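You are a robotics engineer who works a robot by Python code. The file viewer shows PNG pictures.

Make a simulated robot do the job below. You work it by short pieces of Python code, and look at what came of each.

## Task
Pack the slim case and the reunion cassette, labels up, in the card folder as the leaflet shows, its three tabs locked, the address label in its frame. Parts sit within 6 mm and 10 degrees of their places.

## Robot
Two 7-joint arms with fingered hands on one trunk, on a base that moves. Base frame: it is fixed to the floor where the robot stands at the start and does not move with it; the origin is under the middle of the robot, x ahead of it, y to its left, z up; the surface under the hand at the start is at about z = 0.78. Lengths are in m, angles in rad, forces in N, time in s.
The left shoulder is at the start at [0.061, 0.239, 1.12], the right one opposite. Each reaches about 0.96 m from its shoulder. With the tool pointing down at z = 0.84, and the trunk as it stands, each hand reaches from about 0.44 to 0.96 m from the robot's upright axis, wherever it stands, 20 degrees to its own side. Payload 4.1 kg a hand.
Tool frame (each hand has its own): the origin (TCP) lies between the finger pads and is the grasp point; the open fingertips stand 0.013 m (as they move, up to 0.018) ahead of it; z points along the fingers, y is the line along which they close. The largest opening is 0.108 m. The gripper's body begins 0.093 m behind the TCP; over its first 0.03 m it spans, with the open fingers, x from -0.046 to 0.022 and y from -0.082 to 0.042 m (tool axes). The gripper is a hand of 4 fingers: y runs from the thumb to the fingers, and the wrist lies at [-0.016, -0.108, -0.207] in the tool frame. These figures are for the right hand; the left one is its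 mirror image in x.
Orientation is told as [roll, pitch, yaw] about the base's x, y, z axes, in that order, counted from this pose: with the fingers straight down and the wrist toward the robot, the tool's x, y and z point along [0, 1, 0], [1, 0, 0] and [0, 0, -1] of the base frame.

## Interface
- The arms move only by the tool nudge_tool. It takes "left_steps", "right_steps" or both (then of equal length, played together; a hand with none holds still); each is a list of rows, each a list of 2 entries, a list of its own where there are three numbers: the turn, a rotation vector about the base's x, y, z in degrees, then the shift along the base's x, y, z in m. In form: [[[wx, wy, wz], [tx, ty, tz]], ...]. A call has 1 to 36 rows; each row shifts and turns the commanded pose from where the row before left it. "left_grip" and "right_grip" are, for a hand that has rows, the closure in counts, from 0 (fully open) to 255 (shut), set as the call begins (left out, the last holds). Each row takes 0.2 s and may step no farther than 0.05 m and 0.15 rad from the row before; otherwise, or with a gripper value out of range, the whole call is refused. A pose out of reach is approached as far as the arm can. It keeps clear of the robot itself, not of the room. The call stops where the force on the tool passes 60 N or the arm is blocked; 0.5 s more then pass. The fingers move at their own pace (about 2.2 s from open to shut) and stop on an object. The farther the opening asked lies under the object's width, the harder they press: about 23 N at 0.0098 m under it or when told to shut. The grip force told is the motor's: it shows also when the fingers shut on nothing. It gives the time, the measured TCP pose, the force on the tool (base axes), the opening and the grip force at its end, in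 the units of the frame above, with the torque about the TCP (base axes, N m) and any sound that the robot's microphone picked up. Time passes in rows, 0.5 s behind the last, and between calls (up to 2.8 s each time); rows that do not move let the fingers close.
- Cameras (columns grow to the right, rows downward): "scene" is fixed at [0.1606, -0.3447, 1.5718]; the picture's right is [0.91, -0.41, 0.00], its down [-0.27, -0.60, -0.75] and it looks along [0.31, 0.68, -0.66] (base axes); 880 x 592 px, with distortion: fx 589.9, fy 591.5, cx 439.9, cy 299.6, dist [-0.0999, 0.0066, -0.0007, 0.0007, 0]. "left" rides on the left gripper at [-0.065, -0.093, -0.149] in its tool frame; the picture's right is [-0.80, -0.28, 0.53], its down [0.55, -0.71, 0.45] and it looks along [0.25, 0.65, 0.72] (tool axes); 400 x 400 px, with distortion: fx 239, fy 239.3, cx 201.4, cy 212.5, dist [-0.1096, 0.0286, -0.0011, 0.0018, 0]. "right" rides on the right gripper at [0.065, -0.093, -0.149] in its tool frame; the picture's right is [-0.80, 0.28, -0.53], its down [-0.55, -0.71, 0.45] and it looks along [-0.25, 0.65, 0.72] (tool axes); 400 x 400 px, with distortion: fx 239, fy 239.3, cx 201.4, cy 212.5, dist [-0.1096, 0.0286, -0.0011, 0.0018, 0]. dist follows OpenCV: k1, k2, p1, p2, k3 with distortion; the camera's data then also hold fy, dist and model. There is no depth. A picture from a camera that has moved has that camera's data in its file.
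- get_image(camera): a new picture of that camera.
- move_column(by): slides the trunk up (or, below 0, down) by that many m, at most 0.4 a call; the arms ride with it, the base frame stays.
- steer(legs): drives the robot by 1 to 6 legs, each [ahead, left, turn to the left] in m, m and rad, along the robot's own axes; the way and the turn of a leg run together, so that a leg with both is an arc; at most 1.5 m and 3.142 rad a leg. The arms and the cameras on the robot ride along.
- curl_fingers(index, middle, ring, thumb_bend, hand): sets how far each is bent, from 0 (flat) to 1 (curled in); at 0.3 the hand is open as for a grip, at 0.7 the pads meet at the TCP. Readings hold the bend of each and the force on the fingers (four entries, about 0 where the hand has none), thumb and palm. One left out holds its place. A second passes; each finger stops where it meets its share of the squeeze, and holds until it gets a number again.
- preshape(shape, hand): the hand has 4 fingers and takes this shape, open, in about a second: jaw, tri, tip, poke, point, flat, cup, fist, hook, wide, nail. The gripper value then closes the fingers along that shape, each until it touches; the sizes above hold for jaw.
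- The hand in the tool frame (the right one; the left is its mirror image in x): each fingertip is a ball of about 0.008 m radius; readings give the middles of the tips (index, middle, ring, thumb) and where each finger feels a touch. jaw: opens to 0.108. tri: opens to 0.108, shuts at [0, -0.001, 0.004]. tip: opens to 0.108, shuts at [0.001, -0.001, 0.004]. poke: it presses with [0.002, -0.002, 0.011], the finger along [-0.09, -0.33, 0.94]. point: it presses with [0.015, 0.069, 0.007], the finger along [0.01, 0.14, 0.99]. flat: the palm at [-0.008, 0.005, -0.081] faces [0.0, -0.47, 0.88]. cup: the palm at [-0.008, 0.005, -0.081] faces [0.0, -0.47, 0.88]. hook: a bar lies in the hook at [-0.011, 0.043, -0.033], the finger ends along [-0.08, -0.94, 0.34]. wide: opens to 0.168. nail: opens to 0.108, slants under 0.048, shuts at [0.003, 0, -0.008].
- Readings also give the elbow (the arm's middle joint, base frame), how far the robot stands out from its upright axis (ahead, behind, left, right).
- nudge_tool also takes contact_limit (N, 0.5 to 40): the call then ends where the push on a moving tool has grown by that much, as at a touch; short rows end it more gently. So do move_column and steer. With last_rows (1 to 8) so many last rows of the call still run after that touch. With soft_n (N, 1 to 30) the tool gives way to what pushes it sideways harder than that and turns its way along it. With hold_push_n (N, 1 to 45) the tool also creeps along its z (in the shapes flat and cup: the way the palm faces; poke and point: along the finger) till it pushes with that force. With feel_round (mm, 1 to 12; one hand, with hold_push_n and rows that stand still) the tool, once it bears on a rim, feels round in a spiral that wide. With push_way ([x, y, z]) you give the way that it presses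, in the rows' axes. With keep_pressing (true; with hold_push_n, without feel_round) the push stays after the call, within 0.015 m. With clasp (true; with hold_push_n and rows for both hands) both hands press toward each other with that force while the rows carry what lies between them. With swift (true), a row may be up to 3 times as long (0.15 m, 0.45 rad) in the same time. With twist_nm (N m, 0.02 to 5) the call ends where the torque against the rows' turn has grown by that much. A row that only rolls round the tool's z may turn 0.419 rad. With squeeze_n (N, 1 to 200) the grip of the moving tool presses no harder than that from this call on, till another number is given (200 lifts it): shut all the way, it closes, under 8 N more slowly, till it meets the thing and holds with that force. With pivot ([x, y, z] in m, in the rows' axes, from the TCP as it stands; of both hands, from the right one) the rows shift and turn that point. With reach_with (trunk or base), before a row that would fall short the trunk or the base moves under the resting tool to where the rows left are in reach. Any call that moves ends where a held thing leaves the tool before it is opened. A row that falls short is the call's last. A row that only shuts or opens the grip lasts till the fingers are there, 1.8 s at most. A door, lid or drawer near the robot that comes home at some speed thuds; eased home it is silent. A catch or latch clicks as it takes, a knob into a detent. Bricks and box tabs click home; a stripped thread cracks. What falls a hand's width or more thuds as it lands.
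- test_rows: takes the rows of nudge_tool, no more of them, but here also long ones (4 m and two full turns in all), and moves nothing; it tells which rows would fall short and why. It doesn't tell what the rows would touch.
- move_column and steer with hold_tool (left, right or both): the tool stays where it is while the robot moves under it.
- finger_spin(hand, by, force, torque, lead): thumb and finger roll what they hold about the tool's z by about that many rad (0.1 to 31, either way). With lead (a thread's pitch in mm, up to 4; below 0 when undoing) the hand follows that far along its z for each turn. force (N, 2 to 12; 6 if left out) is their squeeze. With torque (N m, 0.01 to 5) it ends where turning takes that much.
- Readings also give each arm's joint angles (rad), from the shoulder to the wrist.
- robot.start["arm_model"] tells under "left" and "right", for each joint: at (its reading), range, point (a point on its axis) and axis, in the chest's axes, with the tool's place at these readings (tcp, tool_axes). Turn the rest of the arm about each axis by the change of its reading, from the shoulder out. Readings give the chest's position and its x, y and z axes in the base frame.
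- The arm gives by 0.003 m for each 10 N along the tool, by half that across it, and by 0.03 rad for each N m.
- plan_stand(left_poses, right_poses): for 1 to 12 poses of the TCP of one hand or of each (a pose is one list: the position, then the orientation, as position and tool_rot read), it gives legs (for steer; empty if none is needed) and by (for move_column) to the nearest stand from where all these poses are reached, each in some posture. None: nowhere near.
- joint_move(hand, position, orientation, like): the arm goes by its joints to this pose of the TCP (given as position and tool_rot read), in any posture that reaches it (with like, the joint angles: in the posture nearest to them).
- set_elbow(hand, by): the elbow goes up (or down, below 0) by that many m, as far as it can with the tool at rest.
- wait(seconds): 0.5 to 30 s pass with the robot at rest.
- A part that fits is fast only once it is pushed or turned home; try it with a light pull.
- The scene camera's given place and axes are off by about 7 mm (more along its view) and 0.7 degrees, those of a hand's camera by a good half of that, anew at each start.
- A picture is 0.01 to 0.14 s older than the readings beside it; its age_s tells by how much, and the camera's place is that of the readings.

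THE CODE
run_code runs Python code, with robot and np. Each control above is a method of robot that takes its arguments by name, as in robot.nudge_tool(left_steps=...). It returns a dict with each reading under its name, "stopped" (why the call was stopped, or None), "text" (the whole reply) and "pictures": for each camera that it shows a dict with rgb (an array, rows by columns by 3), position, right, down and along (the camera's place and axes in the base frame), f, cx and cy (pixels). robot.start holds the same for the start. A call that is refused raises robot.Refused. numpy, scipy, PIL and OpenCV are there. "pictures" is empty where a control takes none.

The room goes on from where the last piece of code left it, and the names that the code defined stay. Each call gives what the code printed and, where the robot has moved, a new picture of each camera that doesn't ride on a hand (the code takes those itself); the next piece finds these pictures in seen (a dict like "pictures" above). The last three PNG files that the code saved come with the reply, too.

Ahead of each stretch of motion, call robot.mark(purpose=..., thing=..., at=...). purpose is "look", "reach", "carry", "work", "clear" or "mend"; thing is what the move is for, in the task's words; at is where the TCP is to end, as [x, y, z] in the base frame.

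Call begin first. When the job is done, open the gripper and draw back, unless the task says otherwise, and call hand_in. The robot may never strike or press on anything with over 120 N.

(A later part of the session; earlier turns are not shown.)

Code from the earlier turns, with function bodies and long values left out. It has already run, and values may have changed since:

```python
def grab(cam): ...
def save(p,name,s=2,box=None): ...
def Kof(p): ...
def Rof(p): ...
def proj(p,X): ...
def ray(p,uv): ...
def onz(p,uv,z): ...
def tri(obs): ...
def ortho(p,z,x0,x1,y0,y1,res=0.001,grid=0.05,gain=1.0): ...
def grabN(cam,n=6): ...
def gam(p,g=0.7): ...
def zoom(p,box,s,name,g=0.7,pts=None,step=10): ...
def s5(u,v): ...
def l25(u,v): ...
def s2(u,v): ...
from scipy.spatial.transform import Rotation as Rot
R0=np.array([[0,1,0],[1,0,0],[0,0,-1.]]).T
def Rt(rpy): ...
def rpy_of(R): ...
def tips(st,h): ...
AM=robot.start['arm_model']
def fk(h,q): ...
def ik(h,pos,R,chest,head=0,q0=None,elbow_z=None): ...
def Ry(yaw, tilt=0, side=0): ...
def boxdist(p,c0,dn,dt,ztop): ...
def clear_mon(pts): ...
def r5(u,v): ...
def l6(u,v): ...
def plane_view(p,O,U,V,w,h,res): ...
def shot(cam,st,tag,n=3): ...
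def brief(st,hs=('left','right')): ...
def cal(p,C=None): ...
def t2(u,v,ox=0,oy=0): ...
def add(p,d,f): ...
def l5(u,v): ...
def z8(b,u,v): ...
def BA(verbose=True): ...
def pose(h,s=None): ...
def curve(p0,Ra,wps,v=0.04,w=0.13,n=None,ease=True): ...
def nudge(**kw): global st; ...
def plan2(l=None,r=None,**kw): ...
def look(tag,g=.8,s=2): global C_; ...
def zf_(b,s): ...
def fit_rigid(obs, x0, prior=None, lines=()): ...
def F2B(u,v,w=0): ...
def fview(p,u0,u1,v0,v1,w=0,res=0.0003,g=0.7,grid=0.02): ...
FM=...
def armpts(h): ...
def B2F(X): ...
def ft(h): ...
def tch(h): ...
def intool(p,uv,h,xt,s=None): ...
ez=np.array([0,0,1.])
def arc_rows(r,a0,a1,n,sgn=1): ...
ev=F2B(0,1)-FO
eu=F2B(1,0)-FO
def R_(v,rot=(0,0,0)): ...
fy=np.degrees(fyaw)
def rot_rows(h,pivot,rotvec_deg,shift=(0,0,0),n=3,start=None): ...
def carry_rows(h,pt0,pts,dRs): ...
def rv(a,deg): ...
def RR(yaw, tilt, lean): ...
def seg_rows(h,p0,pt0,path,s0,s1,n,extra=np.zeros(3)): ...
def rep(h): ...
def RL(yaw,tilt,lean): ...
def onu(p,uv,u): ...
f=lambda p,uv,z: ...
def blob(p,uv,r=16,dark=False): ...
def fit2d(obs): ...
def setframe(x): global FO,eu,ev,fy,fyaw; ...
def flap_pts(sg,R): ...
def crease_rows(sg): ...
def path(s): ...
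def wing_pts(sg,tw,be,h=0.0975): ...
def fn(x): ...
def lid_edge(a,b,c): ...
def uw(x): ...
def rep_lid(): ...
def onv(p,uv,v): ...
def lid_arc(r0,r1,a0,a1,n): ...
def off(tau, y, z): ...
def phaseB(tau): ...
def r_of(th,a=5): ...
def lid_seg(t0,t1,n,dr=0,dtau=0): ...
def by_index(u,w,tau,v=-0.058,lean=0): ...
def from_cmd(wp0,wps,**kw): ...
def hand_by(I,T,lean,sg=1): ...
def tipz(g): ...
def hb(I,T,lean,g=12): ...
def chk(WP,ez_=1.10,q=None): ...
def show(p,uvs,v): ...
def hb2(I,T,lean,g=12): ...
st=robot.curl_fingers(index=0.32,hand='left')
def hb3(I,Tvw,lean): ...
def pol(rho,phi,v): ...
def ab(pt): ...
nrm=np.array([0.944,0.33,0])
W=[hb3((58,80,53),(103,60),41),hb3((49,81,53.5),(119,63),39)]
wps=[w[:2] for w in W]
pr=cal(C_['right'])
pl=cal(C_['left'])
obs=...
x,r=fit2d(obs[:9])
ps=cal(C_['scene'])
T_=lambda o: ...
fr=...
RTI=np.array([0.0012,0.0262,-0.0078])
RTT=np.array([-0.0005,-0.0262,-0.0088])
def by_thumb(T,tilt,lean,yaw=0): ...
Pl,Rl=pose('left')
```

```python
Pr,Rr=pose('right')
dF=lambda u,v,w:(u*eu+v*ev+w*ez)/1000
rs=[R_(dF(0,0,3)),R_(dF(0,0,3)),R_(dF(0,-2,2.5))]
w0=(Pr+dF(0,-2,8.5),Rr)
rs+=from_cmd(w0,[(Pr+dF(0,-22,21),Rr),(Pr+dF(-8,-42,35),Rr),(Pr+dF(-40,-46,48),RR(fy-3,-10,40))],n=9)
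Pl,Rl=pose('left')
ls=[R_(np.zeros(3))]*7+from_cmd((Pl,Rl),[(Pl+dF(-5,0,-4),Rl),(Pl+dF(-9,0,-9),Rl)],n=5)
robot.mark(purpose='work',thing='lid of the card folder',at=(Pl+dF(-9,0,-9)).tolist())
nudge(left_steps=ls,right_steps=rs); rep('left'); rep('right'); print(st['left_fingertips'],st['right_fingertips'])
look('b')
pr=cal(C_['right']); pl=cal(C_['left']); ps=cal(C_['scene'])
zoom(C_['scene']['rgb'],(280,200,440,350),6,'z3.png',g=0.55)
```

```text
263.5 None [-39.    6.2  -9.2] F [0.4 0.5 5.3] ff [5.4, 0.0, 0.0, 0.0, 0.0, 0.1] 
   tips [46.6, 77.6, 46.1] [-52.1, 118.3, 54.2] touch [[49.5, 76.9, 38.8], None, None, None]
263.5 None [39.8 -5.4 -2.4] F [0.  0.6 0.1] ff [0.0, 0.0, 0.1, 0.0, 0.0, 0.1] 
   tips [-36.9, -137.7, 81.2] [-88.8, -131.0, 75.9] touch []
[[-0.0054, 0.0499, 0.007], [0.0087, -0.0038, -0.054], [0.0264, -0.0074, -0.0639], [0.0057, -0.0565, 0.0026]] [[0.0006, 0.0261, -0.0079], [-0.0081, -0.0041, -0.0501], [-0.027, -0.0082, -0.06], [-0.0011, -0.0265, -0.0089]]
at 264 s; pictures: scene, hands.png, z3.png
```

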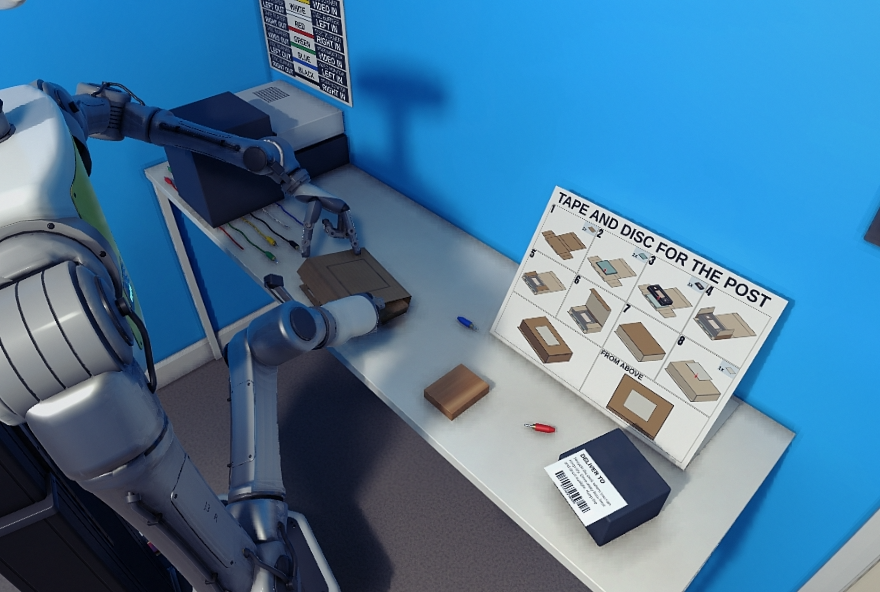

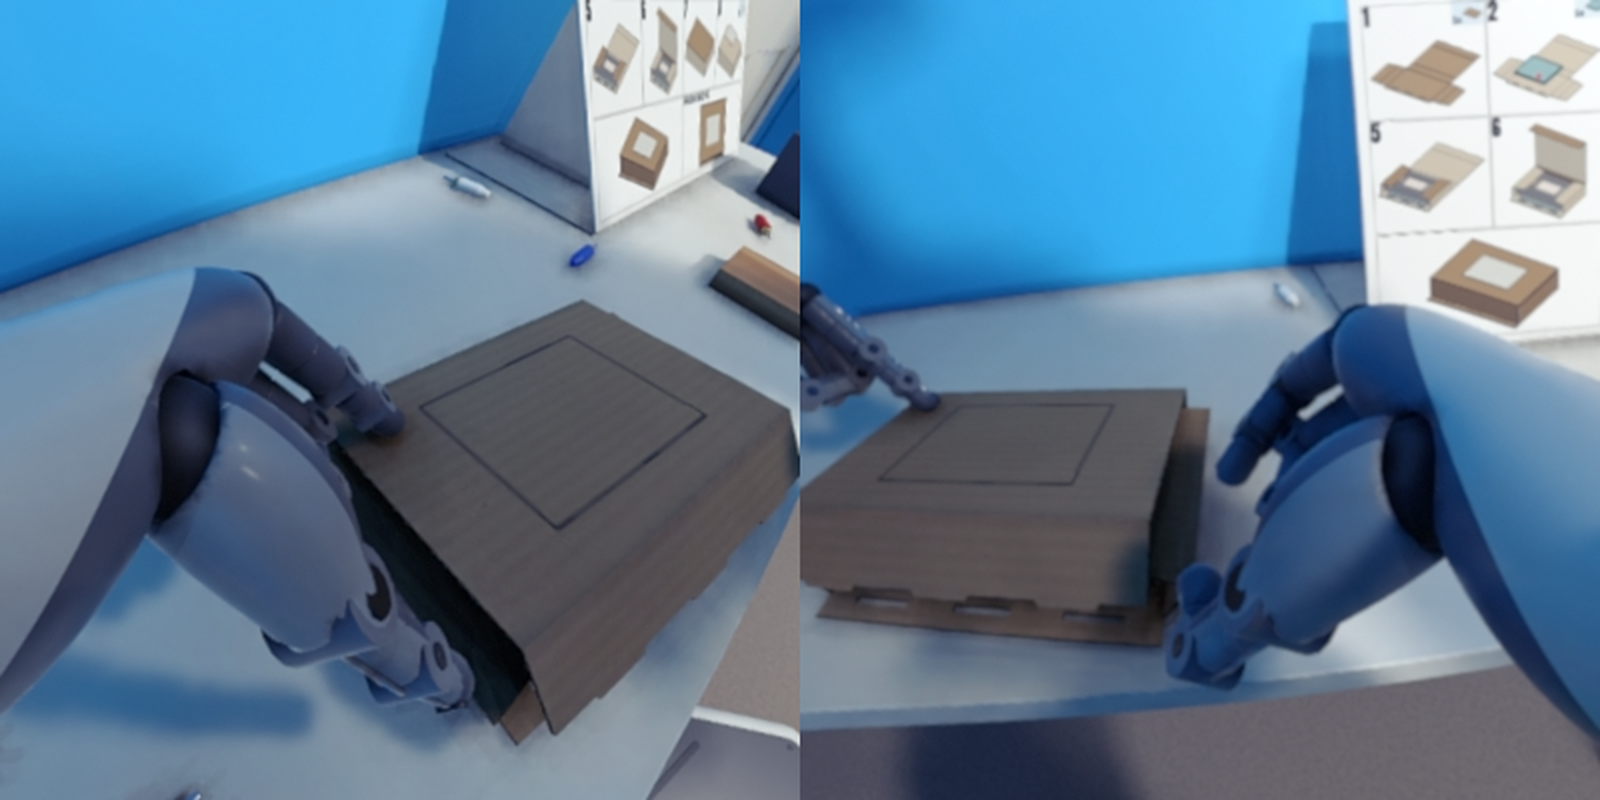

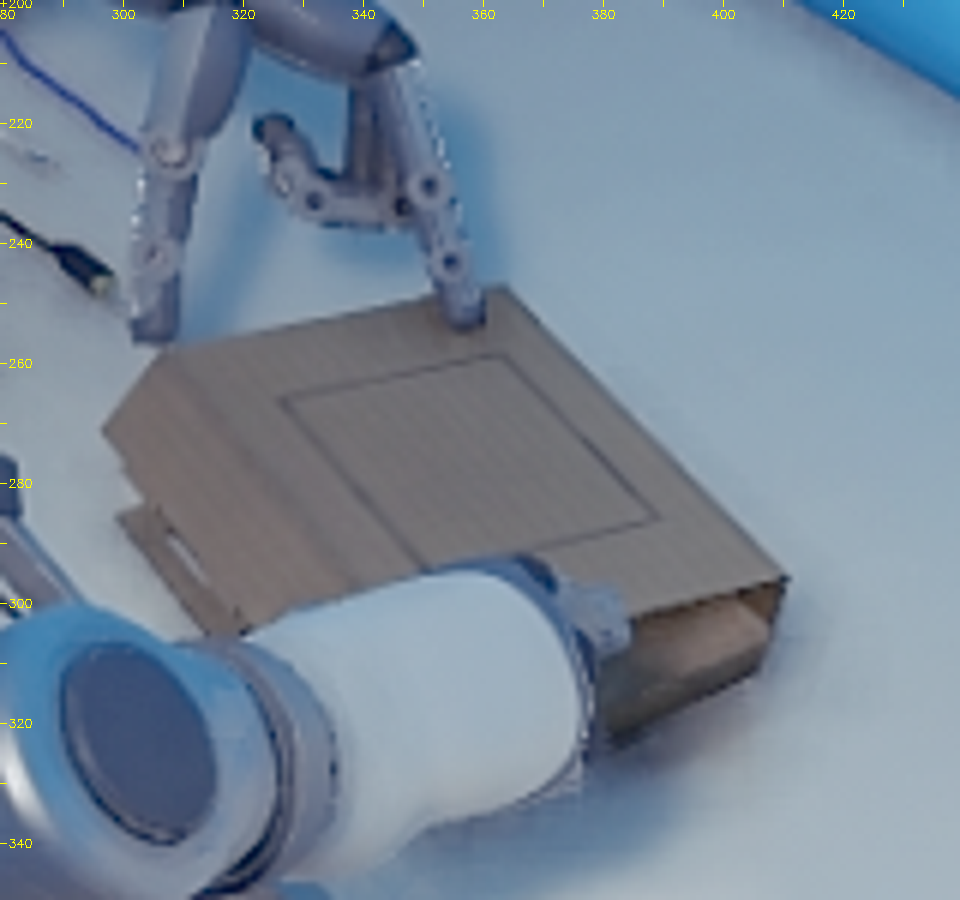

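```python
zoom(C_['right']['rgb'],(0,180,220,340),7,'z.png',g=0.55)
zoom(C_['left']['rgb'],(160,140,400,390),4,'z2.png',g=0.55)
```

```text
at 264 s; pictures: z.png, z2.png
```

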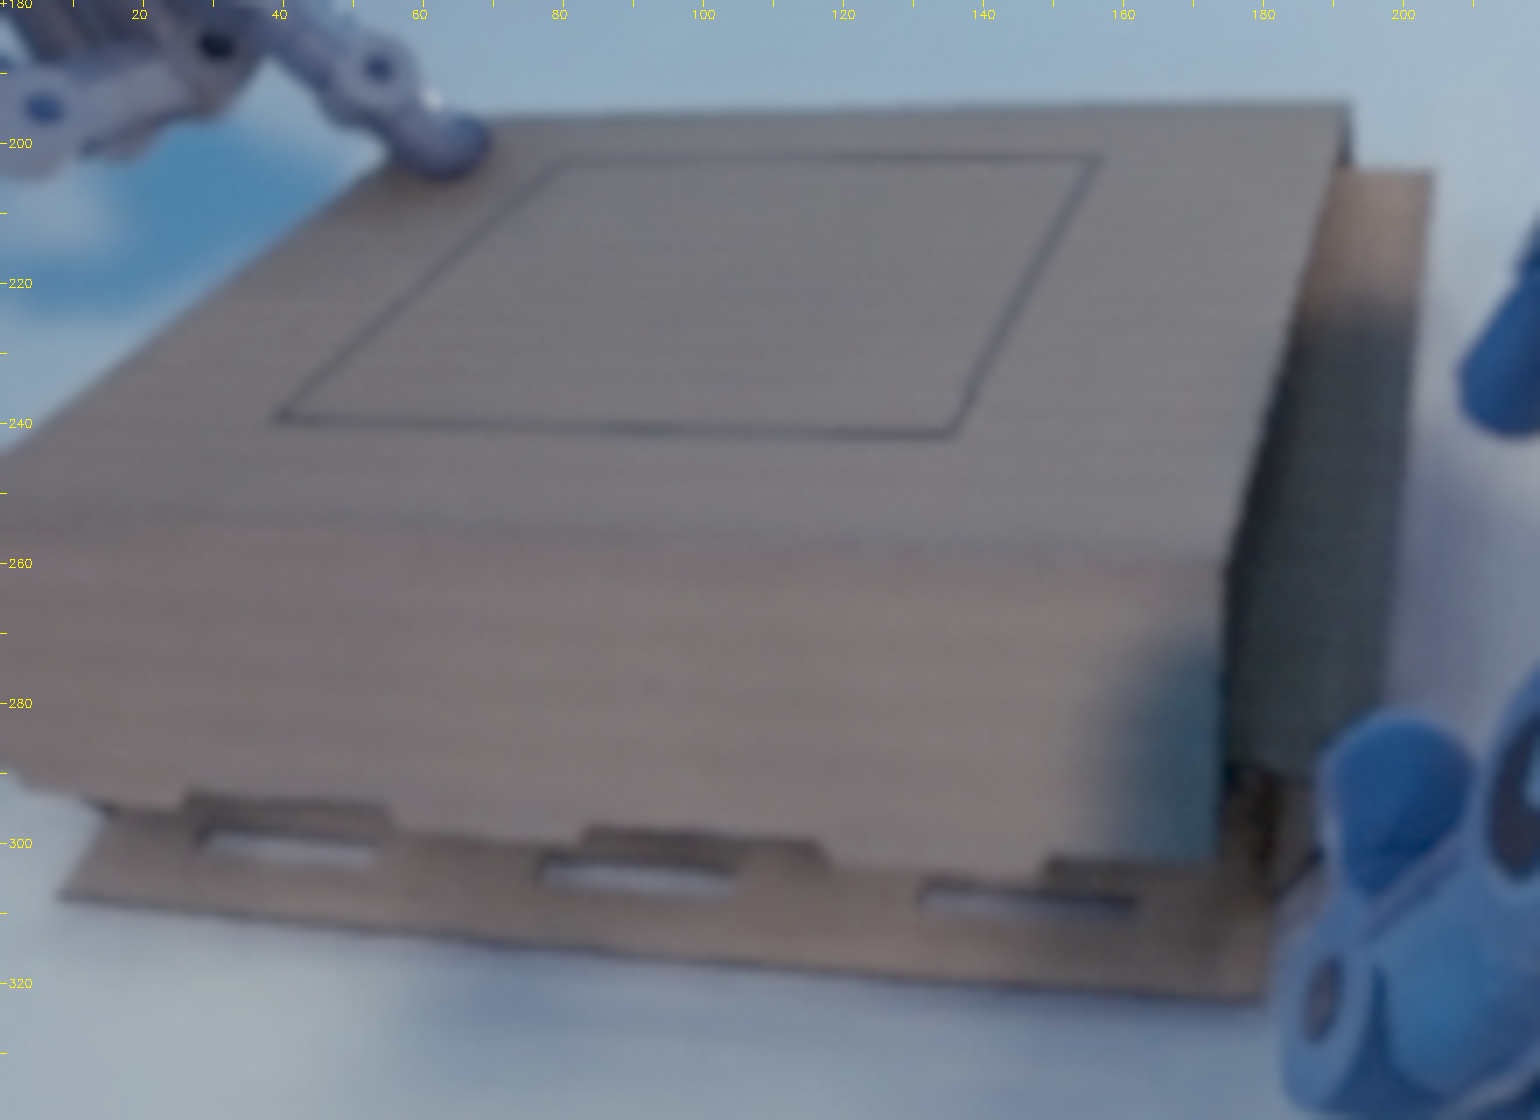

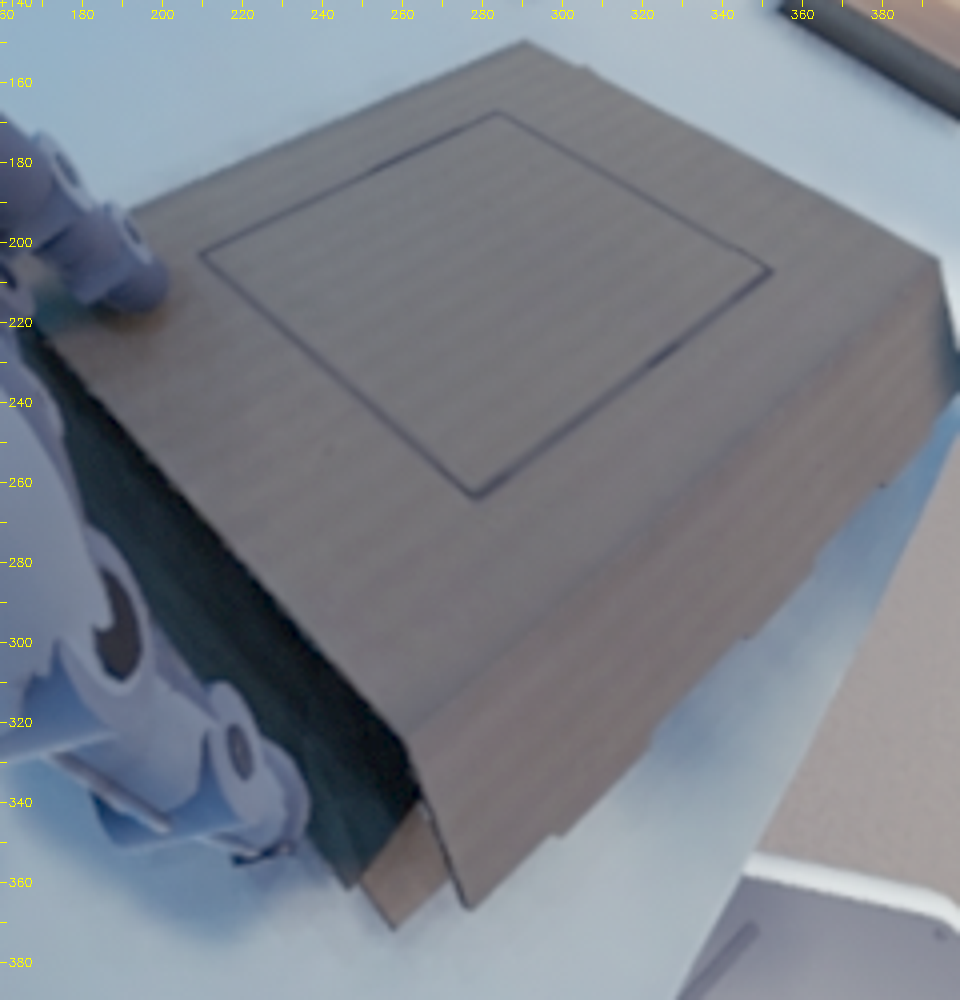

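```python
obs=[(C_['right'],FM['frL'],(8.3,308)),(C_['right'],FM['sL1'],(28,300)),(C_['right'],FM['sL2'],(53.5,301)),(C_['right'],FM['sM1'],(76.5,303.7)),(C_['right'],FM['sM2'],(104.7,305)),(C_['right'],FM['sR1'],(131,307)),(C_['right'],FM['sR2'],(162,308.3)),
     (C_['left'],FM['frL'],(257.7,372)),(C_['scene'],FM['frL'],(298.7,286)),(C_['scene'],FM['backR'],(405.3,311.5))]
x,r=fit2d(obs); print(x,r); setframe(x); print(ft('left'),tch('left'),ft('right'))
print('lid back R',T_([(pl,(290.7,149.7)),(ps,(410.7,296)),(pr,(192.5,194.3))]))
print('lid front L',T_([(pl,(261,324.5)),(ps,(306.5,258))]), 'lip L',T_([(pl,(277,367)),(ps,(296.5,271))]))
print('lid front R',T_([(pr,(174.5,259.5)),(pl,(394,204))]), 'lip R', onv(pr,[(173.5,303)],-0.097))
print('right flap crease back',T_([(pr,(204.3,204.3)),(pl,(306,156)),(ps,(407,305.5))]))
fr=[T_([(pl,a),(pr,b)])[0] for a,b in [((209.3,203),(79,202.7)),((283.7,167.7),(157,202)),((352.3,207.3),(136,241.7)),((278.3,264),(39,239))]]
print(np.array(fr))
print('front corners to table edge',[round(float(F2B(-0.0785,v,0)@nrm-0.415),3) for v in (-0.097,0.097)])
```

```text
[ 0.36735051  0.55381945 10.21146928] [-0.8 -1.3 -0.1 -1.7 -1.2 -0.5 -0.  -1.  -0.8 -0.2  0.  -0.2 -0.6  0.3
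  3.1 -0.7 -0.3  0.1 -0.6  0.5]
[[55.1, 75.5, 46.1], [25.1, 138.3, 90.3], [28.0, 158.5, 87.2], [-41.3, 121.4, 54.2]] [[58.0, 74.6, 38.8], None, None, None] [[-40.0, -135.0, 81.2], [-79.1, -160.8, 105.1], [-87.2, -180.3, 100.3], [-91.5, -125.5, 75.9]]
lid back R (array([ 80. , -97.1,  32.9]), np.float64(0.9))
lid front L (array([-49.7,  98.1,  60. ]), np.float64(0.0)) lip L (array([-76.4,  98.2,  37.8]), np.float64(0.9))
lid front R (array([-50.5, -98.2,  59.4]), np.float64(0.7)) lip R [[-76.8 -97.   31.5]]
right flap crease back (array([  62.7, -113.1,   29.1]), np.float64(0.9))
[[ 56.9  55.3  38.3]
 [ 57.5 -54.5  37.3]
 [-26.7 -55.4  54.8]
 [-26.3  54.8  54.8]]
front corners to table edge [0.022, 0.052]
at 264 s; pictures: none, as the robot has not moved
```

```python
RTI=np.array(st['right_fingertips'][0]); RTT=np.array(st['right_fingertips'][3])
wa=by_thumb((-103,-40,72),-17,30,-3); wb=by_thumb((-93,52,56),-22,18); wc=by_thumb((-84.5,60,36),-22,17)
for P,R in (wa,wb,wc):
    g=lambda t:(np.ravel(B2F(P+R@np.array(t)))*1000).round(0)
    print('I',g(RTI),'ringK',g([-0.036,0.025,-0.03]),'midK',g([-0.01,0.03,-0.028]),'cam',g([0.065,-0.093,-0.149]))
rs=curve(*pose('right'),[wa,wb,by_thumb((-88,59,46),-22,17)],v=0.03,w=0.1,ease=False)
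rs+=from_cmd(by_thumb((-88,59,46),-22,17),[wc],n=3)
robot.mark(purpose='reach',thing='front lip of the card folder',at=wc[0].tolist())
nudge(right_steps=rs); rep('left'); rep('right'); print(st['left_fingertips'],st['right_fingertips'],st['right_elbow'])
look('b')
pr=cal(C_['right']); pl=cal(C_['left']); ps=cal(C_['scene'])
zoom(C_['scene']['rgb'],(270,200,440,350),6,'z3.png',g=0.55)
```

```text
I [-52. -48.  84.] ringK [-62. -90.  84.] midK [-55. -67.  96.] cam [-204.  -35.  207.]
I [-44.  48.  74.] ringK [-53.   7.  82.] midK [-48.  32.  90.] cam [-207.   82.  176.]
I [-35.  56.  54.] ringK [-45.  15.  63.] midK [-39.  40.  71.] cam [-199.   93.  156.]
266.1 None [-38.8   6.7  -9.4] F [0.5 0.1 1.5] ff [1.9, 0.0, 0.0, 0.1, 0.0, 0.1] 
   tips [57.7, 77.0, 43.7] [-41.4, 121.7, 53.2] touch [[62.6, 75.8, 35.3], None, None, None]
266.1 None [ 18.5 -21.1   3.4] F [-0.1 -0.2  2.2] ff [2.3, 0.0, 0.0, 0.0, 0.1, 0.0] 
   tips [-36.1, 57.2, 55.3] [-85.2, 61.1, 36.7] touch [[-36.5, 55.4, 45.5], None, None, None]
[[-0.0032, 0.0522, 0.0057], [0.0087, -0.0038, -0.054], [0.0264, -0.0074, -0.0639], [0.0057, -0.0565, 0.0026]] [[0.0006, 0.0261, -0.0079], [-0.0081, -0.0041, -0.0501], [-0.027, -0.0082, -0.06], [-0.0011, -0.0265, -0.0089]] [0.1743, 0.1821, 0.919]
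at 266 s; pictures: scene, hands.png, z3.png
```

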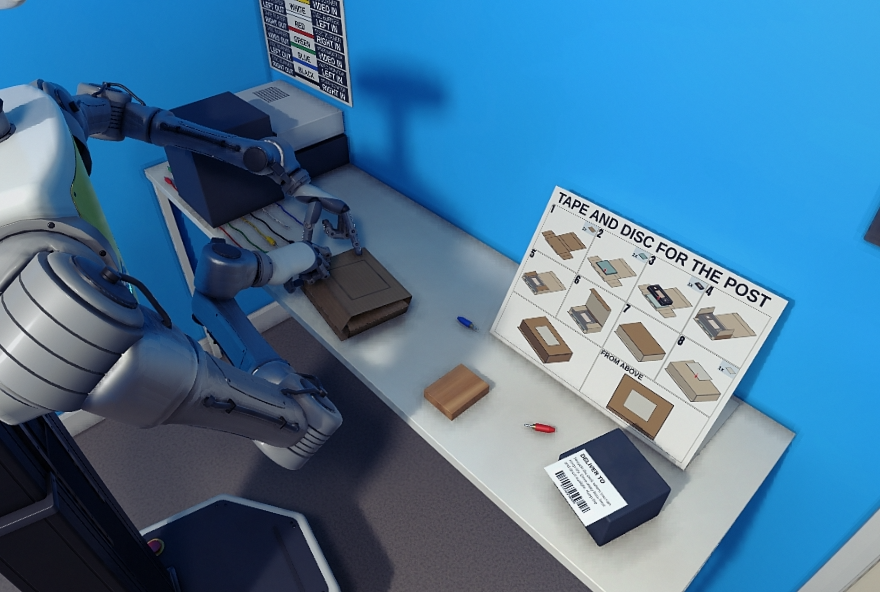

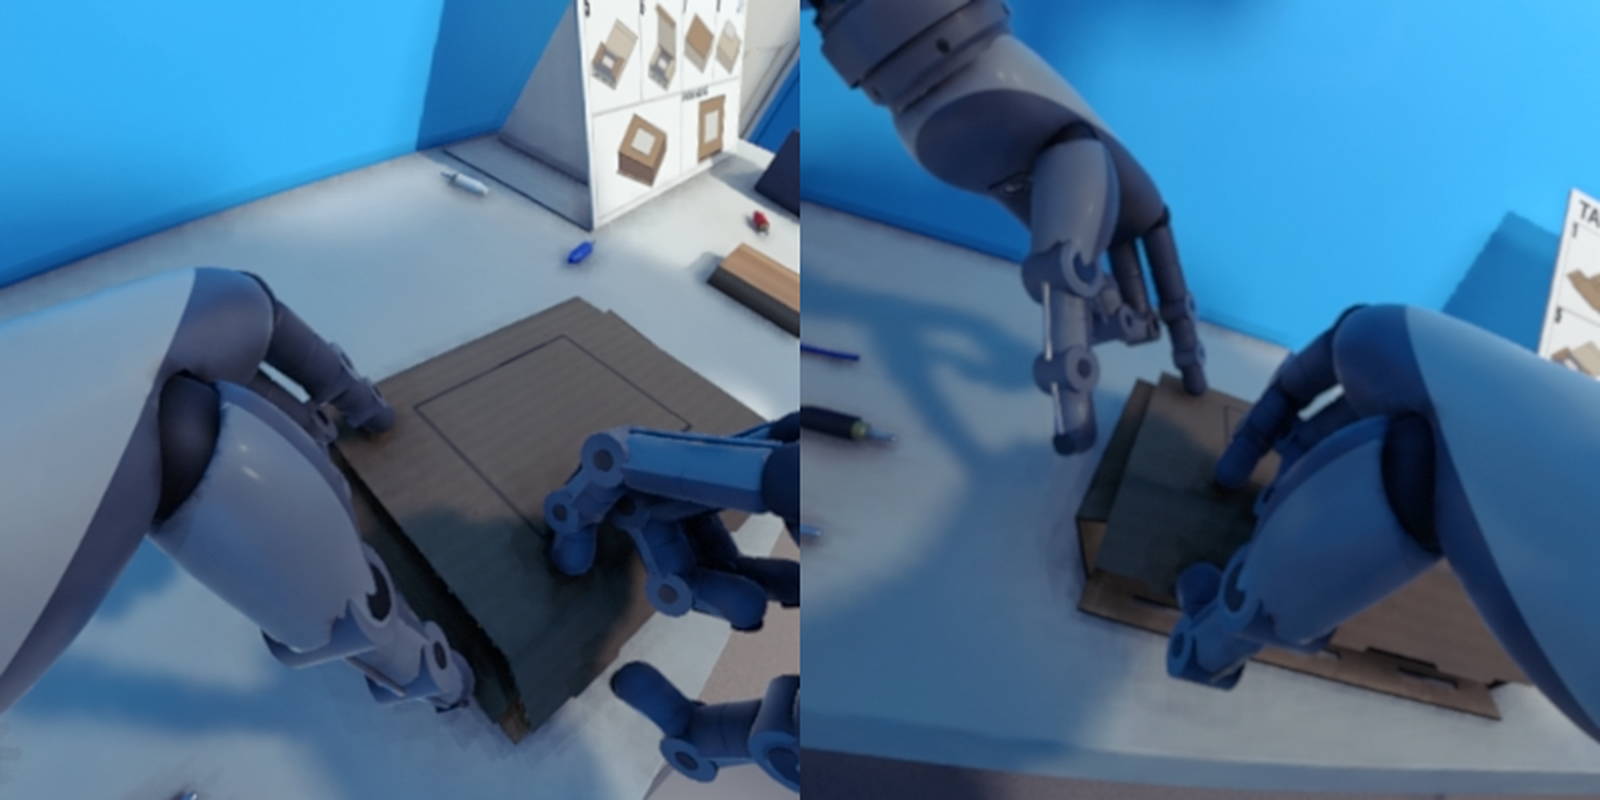

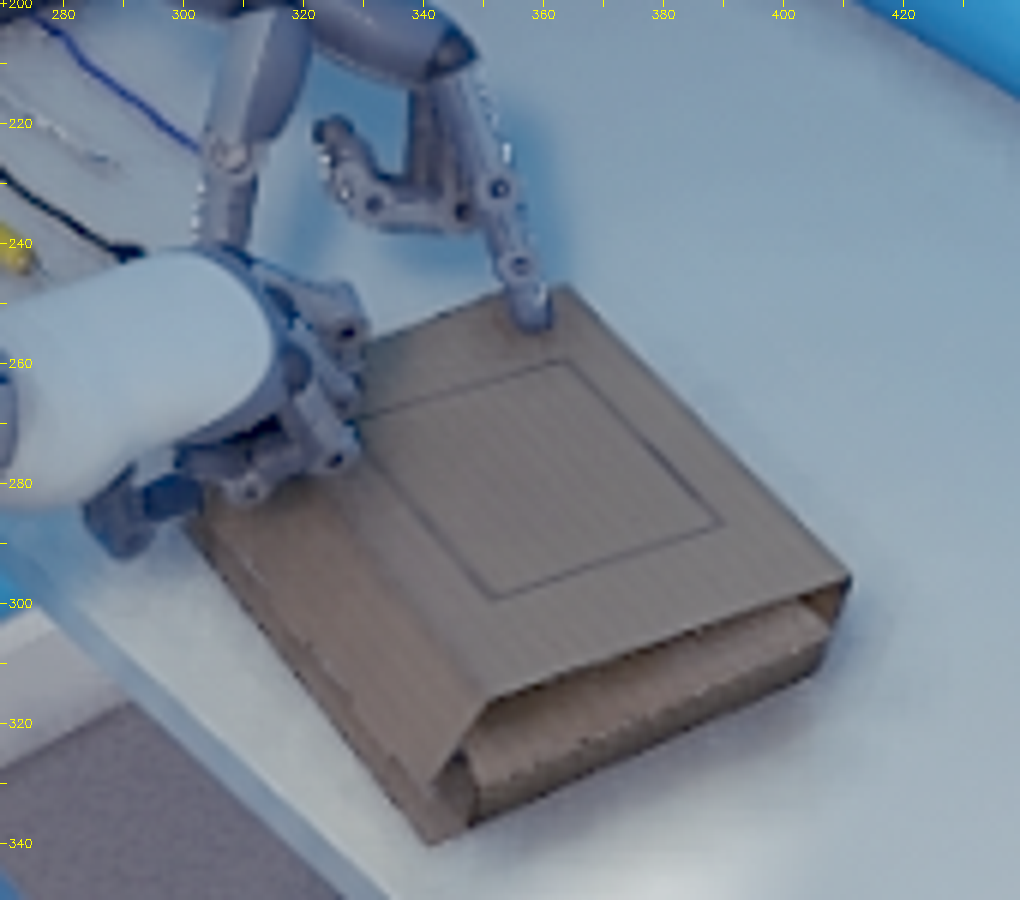

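```python
TI=np.array([-0.0005,0.0545,0.005]); TT=np.array(st['left_fingertips'][3])
W=[hb3((64,76,51),(116,62),38),hb3((86,72,49),(102,74),34),hb3((95,69,39),(90,74),31),hb3((92,68,30.5),(88,70),30)]
print([w[2] for w in W]); wps=[w[:2] for w in W]
q=np.array(st['left_joint angles'])
for P,R in wps:
    g=lambda t:(np.ravel(B2F(P+R@np.array(t)))*1000).round(0)
    q,e1,e2,pts=ik('left',P,R,np.array(st['chest position']),0.124,q,elbow_z=1.06); print(np.degrees(Rot.from_matrix(R@R0.T).as_euler('xyz')).round(0),q.round(2),round(e1,4),round(clear_mon(pts),3),'ringK',g([0.03,0.025,-0.035]),'midK',g([0.01,0.03,-0.03]),'cam',g([-0.065,-0.093,-0.149]),'thb',g([-0.0,-0.07,-0.08]))
P,R=pose('right'); g=lambda t:(np.ravel(B2F(P+R@np.array(t)))*1000).round(0); print('right knuckle',g([0.015,0.042,-0.093]),g([0.01,0.045,-0.04]),'cam',g([0.065,-0.093,-0.149]))
robot.mark(purpose='reach',thing='back wall of the card folder',at=wps[-1][0].tolist())
nudge(**plan2(l=wps,v=0.009,w=0.06),contact_limit=5); rep('left'); rep('right'); print(st['left_fingertips'])
look('b')
pr=cal(C_['right']); pl=cal(C_['left']); ps=cal(C_['scene'])
zoom(C_['scene']['rgb'],(270,200,440,350),6,'z3.png',g=0.55)
```

```text
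[array([-39., 116.,  62.]), array([-18., 102.,  74.]), array([-8., 90., 74.]), array([-10.,  88.,  70.])]
[-38.   7.  -8.] [ 0.14  1.07 -0.45  2.01  1.39 -0.81  0.48] 0.0 0.105 ringK [ 52. 131.  67.] midK [ 52. 111.  75.] cam [-44. 157. 228.] thb [-30. 162. 132.]
[-34.  14.  -2.] [ 0.25  1.05 -0.52  2.    1.24 -0.94  0.73] 0.0 0.114 ringK [ 72. 124.  72.] midK [ 74. 104.  77.] cam [ -9. 127. 243.] thb [ -5. 142. 147.]
[-31.  19.   2.] [ 0.33  1.03 -0.59  1.98  1.16 -1.03  0.89] 0.0 0.115 ringK [ 80. 118.  66.] midK [84. 98. 70.] cam [ 13. 105. 243.] thb [  8. 126. 148.]
[-30.  21.   3.] [ 0.35  1.02 -0.61  1.97  1.16 -1.06  0.9 ] 0.0 0.116 ringK [ 78. 117.  59.] midK [82. 96. 63.] cam [ 18.  99. 238.] thb [  9. 122. 144.]
right knuckle [-54.  46. 141.] [-31.  55.  93.] cam [-200.   93.  156.]
268.9 None [-30.   21.7   2.8] F [0.8 0.7 0.2] ff [0.0, 0.1, 0.0, 0.0, 0.0, 0.0] 
   tips [93.9, 60.5, 32.7] [-12.9, 87.3, 70.0] touch []
268.9 None [ 18.5 -21.    3.3] F [-0.3  0.6  1.3] ff [2.0, 0.1, 0.0, 0.1, 0.0, 0.1] 
   tips [-36.4, 57.4, 55.2] [-85.5, 61.3, 36.8] touch [[-36.4, 55.4, 45.7], None, None, None]
[[-0.0081, 0.0589, 0.004], [0.0087, -0.0038, -0.054], [0.0264, -0.0074, -0.0639], [0.0057, -0.0565, 0.0026]]
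at 269 s; pictures: scene, hands.png, z3.png
```

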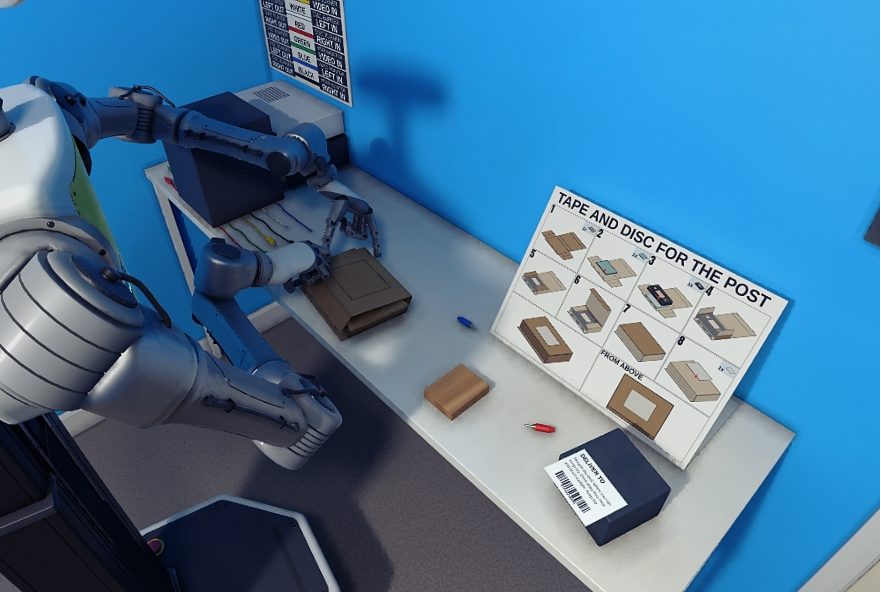

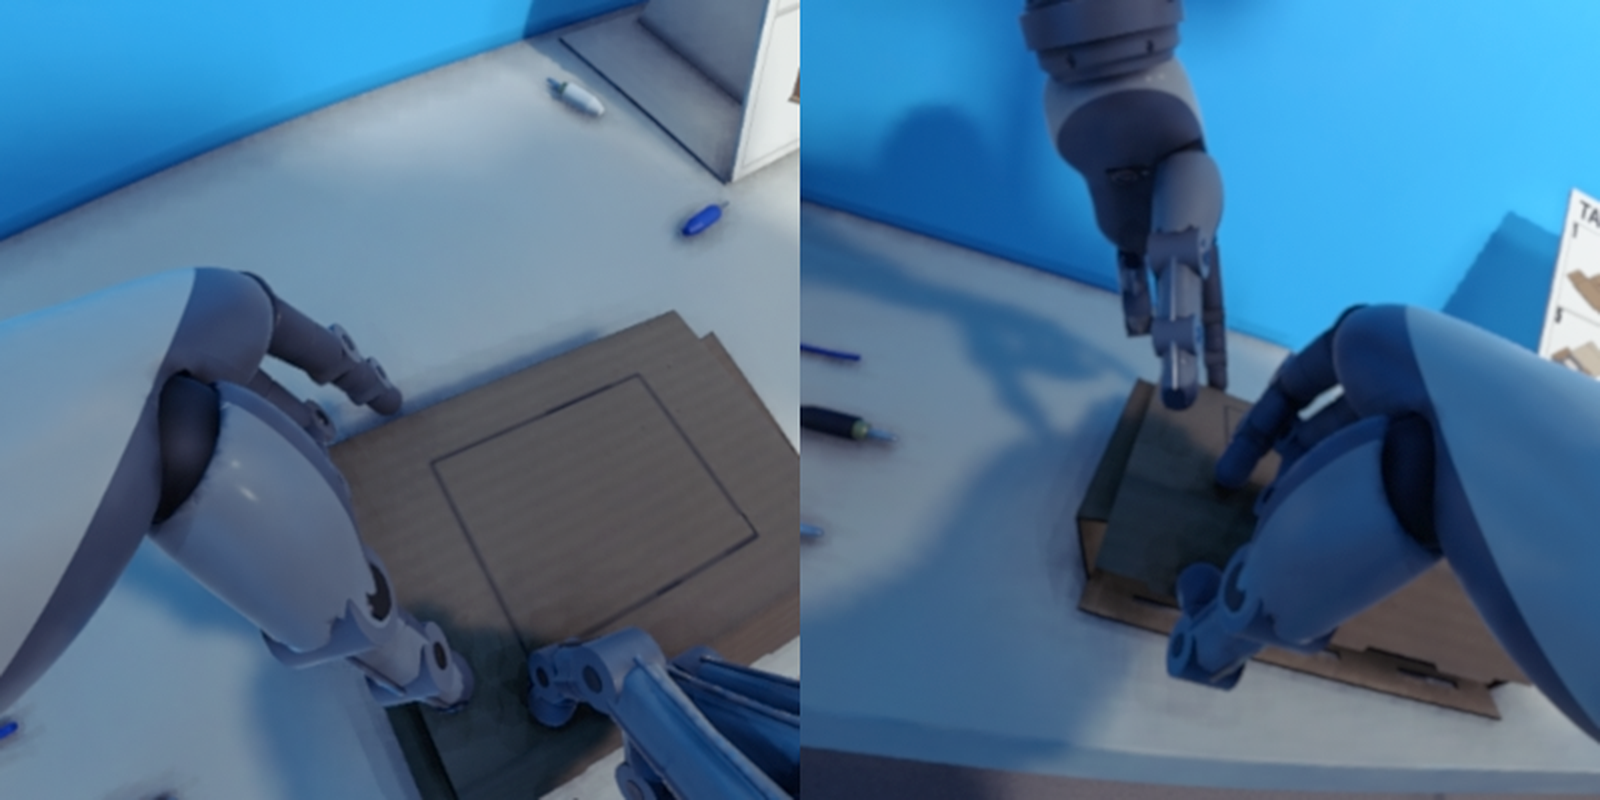

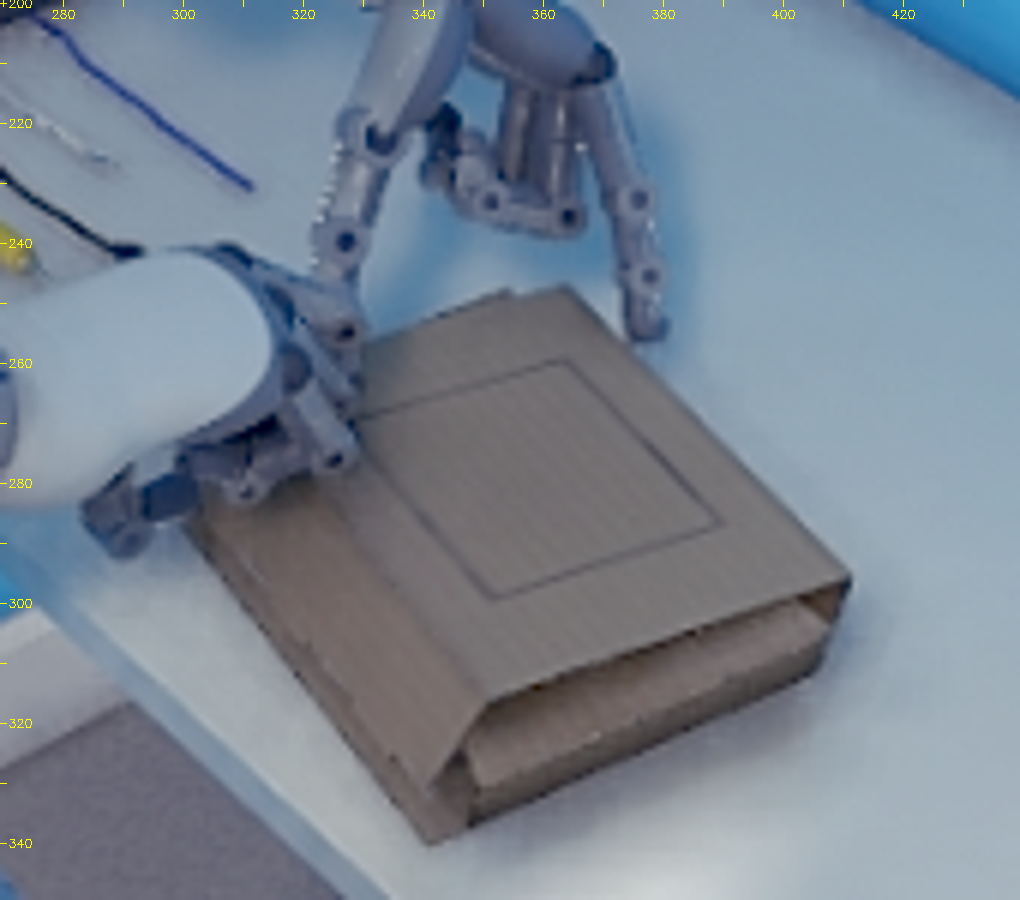

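```python
TI=np.array(st['left_fingertips'][0]); TT=np.array(st['left_fingertips'][3])
Pl,Rl=pose('left')
lw=[(Pl+dF(-5,0,-1.5),Rl),(Pl+dF(-12,0,-2),Rl),(Pl+dF(-19,0,-2),Rl)]
rw=[by_thumb((-81,61,32),-27,17),by_thumb((-77.5,61,26),-32,17),by_thumb((-74.5,61,20),-36,17)]
for P,R in rw: print((np.ravel(B2F(P+R@RTI))*1000).round(1))
robot.mark(purpose='work',thing='front lip and back wall of the card folder',at=rw[-1][0].tolist())
nudge(**plan2(l=lw,r=rw,v=0.0025,w=0.03),contact_limit=11); rep('left'); rep('right'); print(st['left_fingertips'],st['right_fingertips'],st.get('sound'))
look('b')
pr=cal(C_['right']); pl=cal(C_['left']); ps=cal(C_['scene'])
zoom(C_['scene']['rgb'],(270,200,440,350),6,'z3.png',g=0.55)
```

```text
[-33.7  55.9  54.5]
[-32.4  54.7  52.3]
[-31.4  53.8  49.3]
272.1 None [-30.   21.7   2.8] F [ 1.2 -0.4 -2.2] ff [2.3, 0.0, 0.1, 0.0, 0.0, 0.0] 
   tips [83.0, 59.9, 30.2] [-30.3, 86.6, 68.2] touch [[76.6, 60.9, 33.0], None, None, None]
272.1 None [ 20.2 -34.2  -1.2] F [-1.9  0.3  2.5] ff [2.7, 0.0, 0.1, 0.0, 2.5, 0.0] 
   tips [-31.0, 53.5, 49.9] [-74.2, 60.2, 20.6] touch [[-29.0, 50.5, 40.7], None, None, [-64.7, 56.6, 16.0]]
[[-0.0082, 0.0652, 0.0021], [0.0087, -0.0038, -0.054], [0.0264, -0.0074, -0.0639], [0.0057, -0.0565, 0.0026]] [[0.0006, 0.0261, -0.0079], [-0.0081, -0.0041, -0.0501], [-0.027, -0.0082, -0.06], [-0.0011, -0.0265, -0.0089]] None
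at 272 s; pictures: scene, hands.png, z3.png
```

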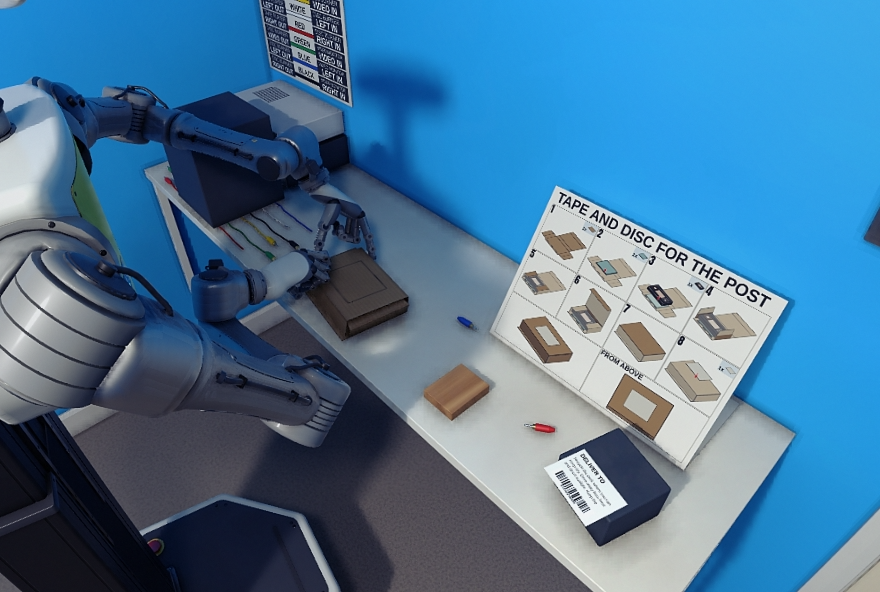

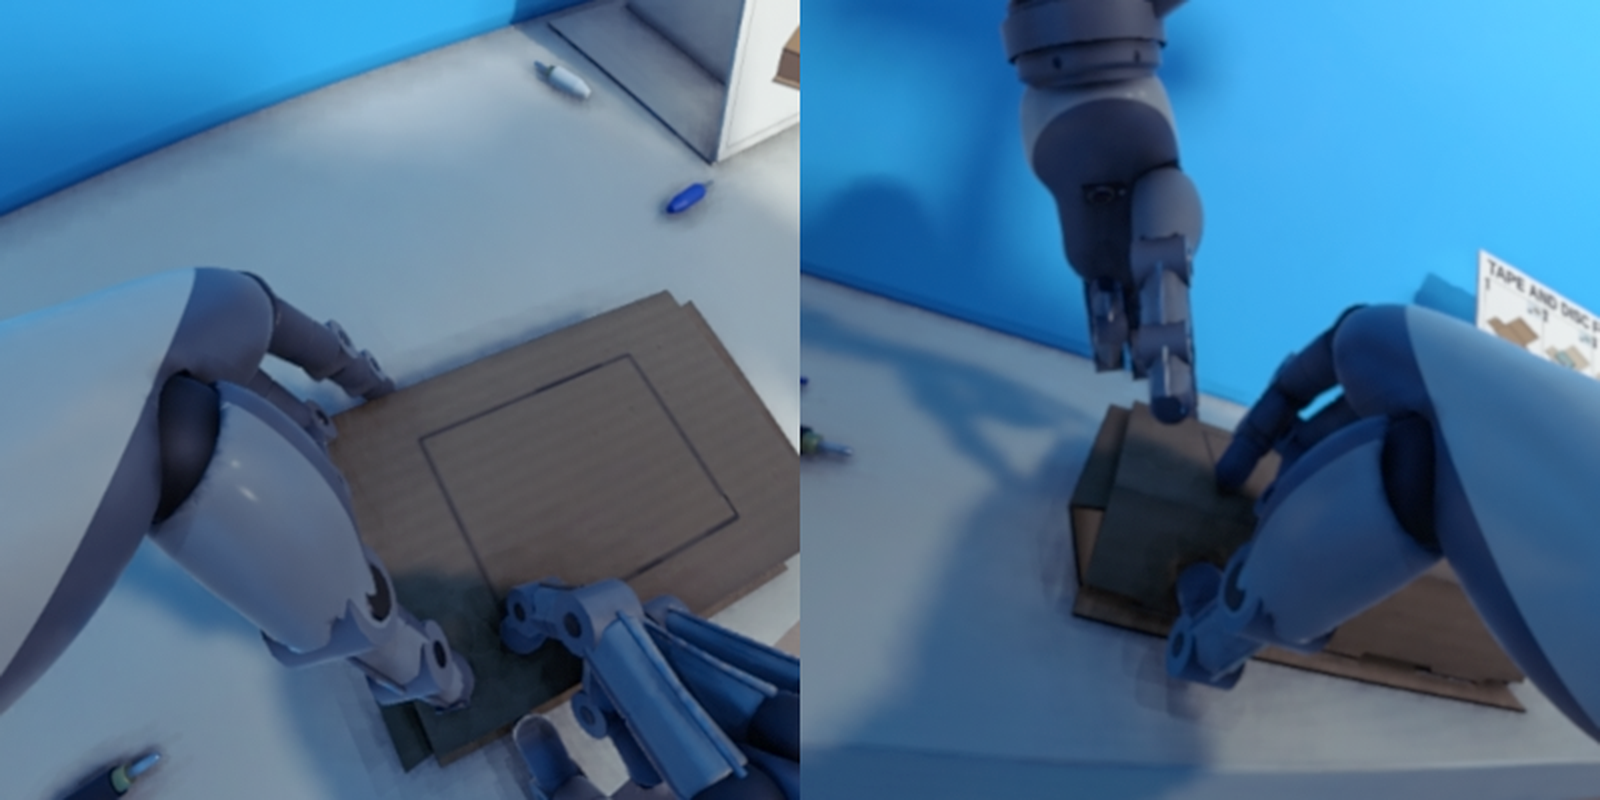

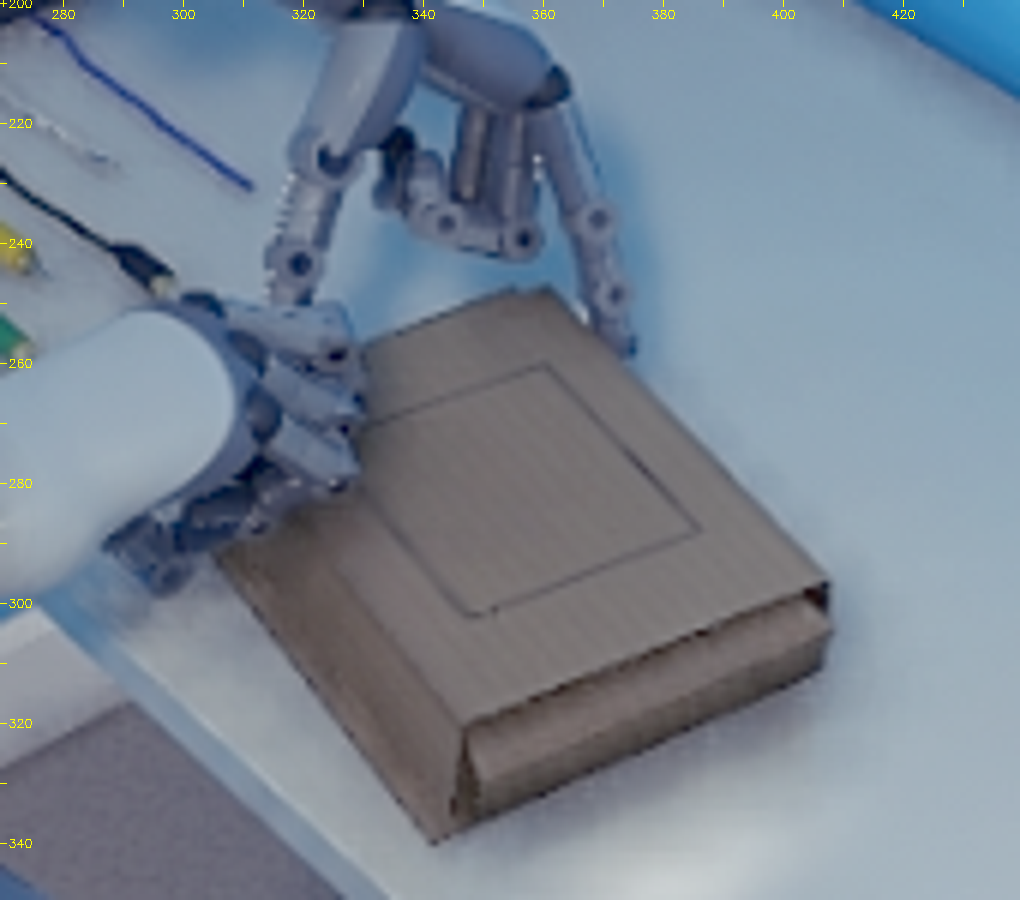

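```python
zoom(C_['right']['rgb'],(220,290,380,370),9,'z.png',g=0.55)
zoom(C_['right']['rgb'],(120,230,220,330),9,'z2.png',g=0.45)
zoom(C_['scene']['rgb'],(325,285,425,350),12,'z3.png',g=0.55)
```

```text
at 272 s; pictures: z.png, z2.png, z3.png
```

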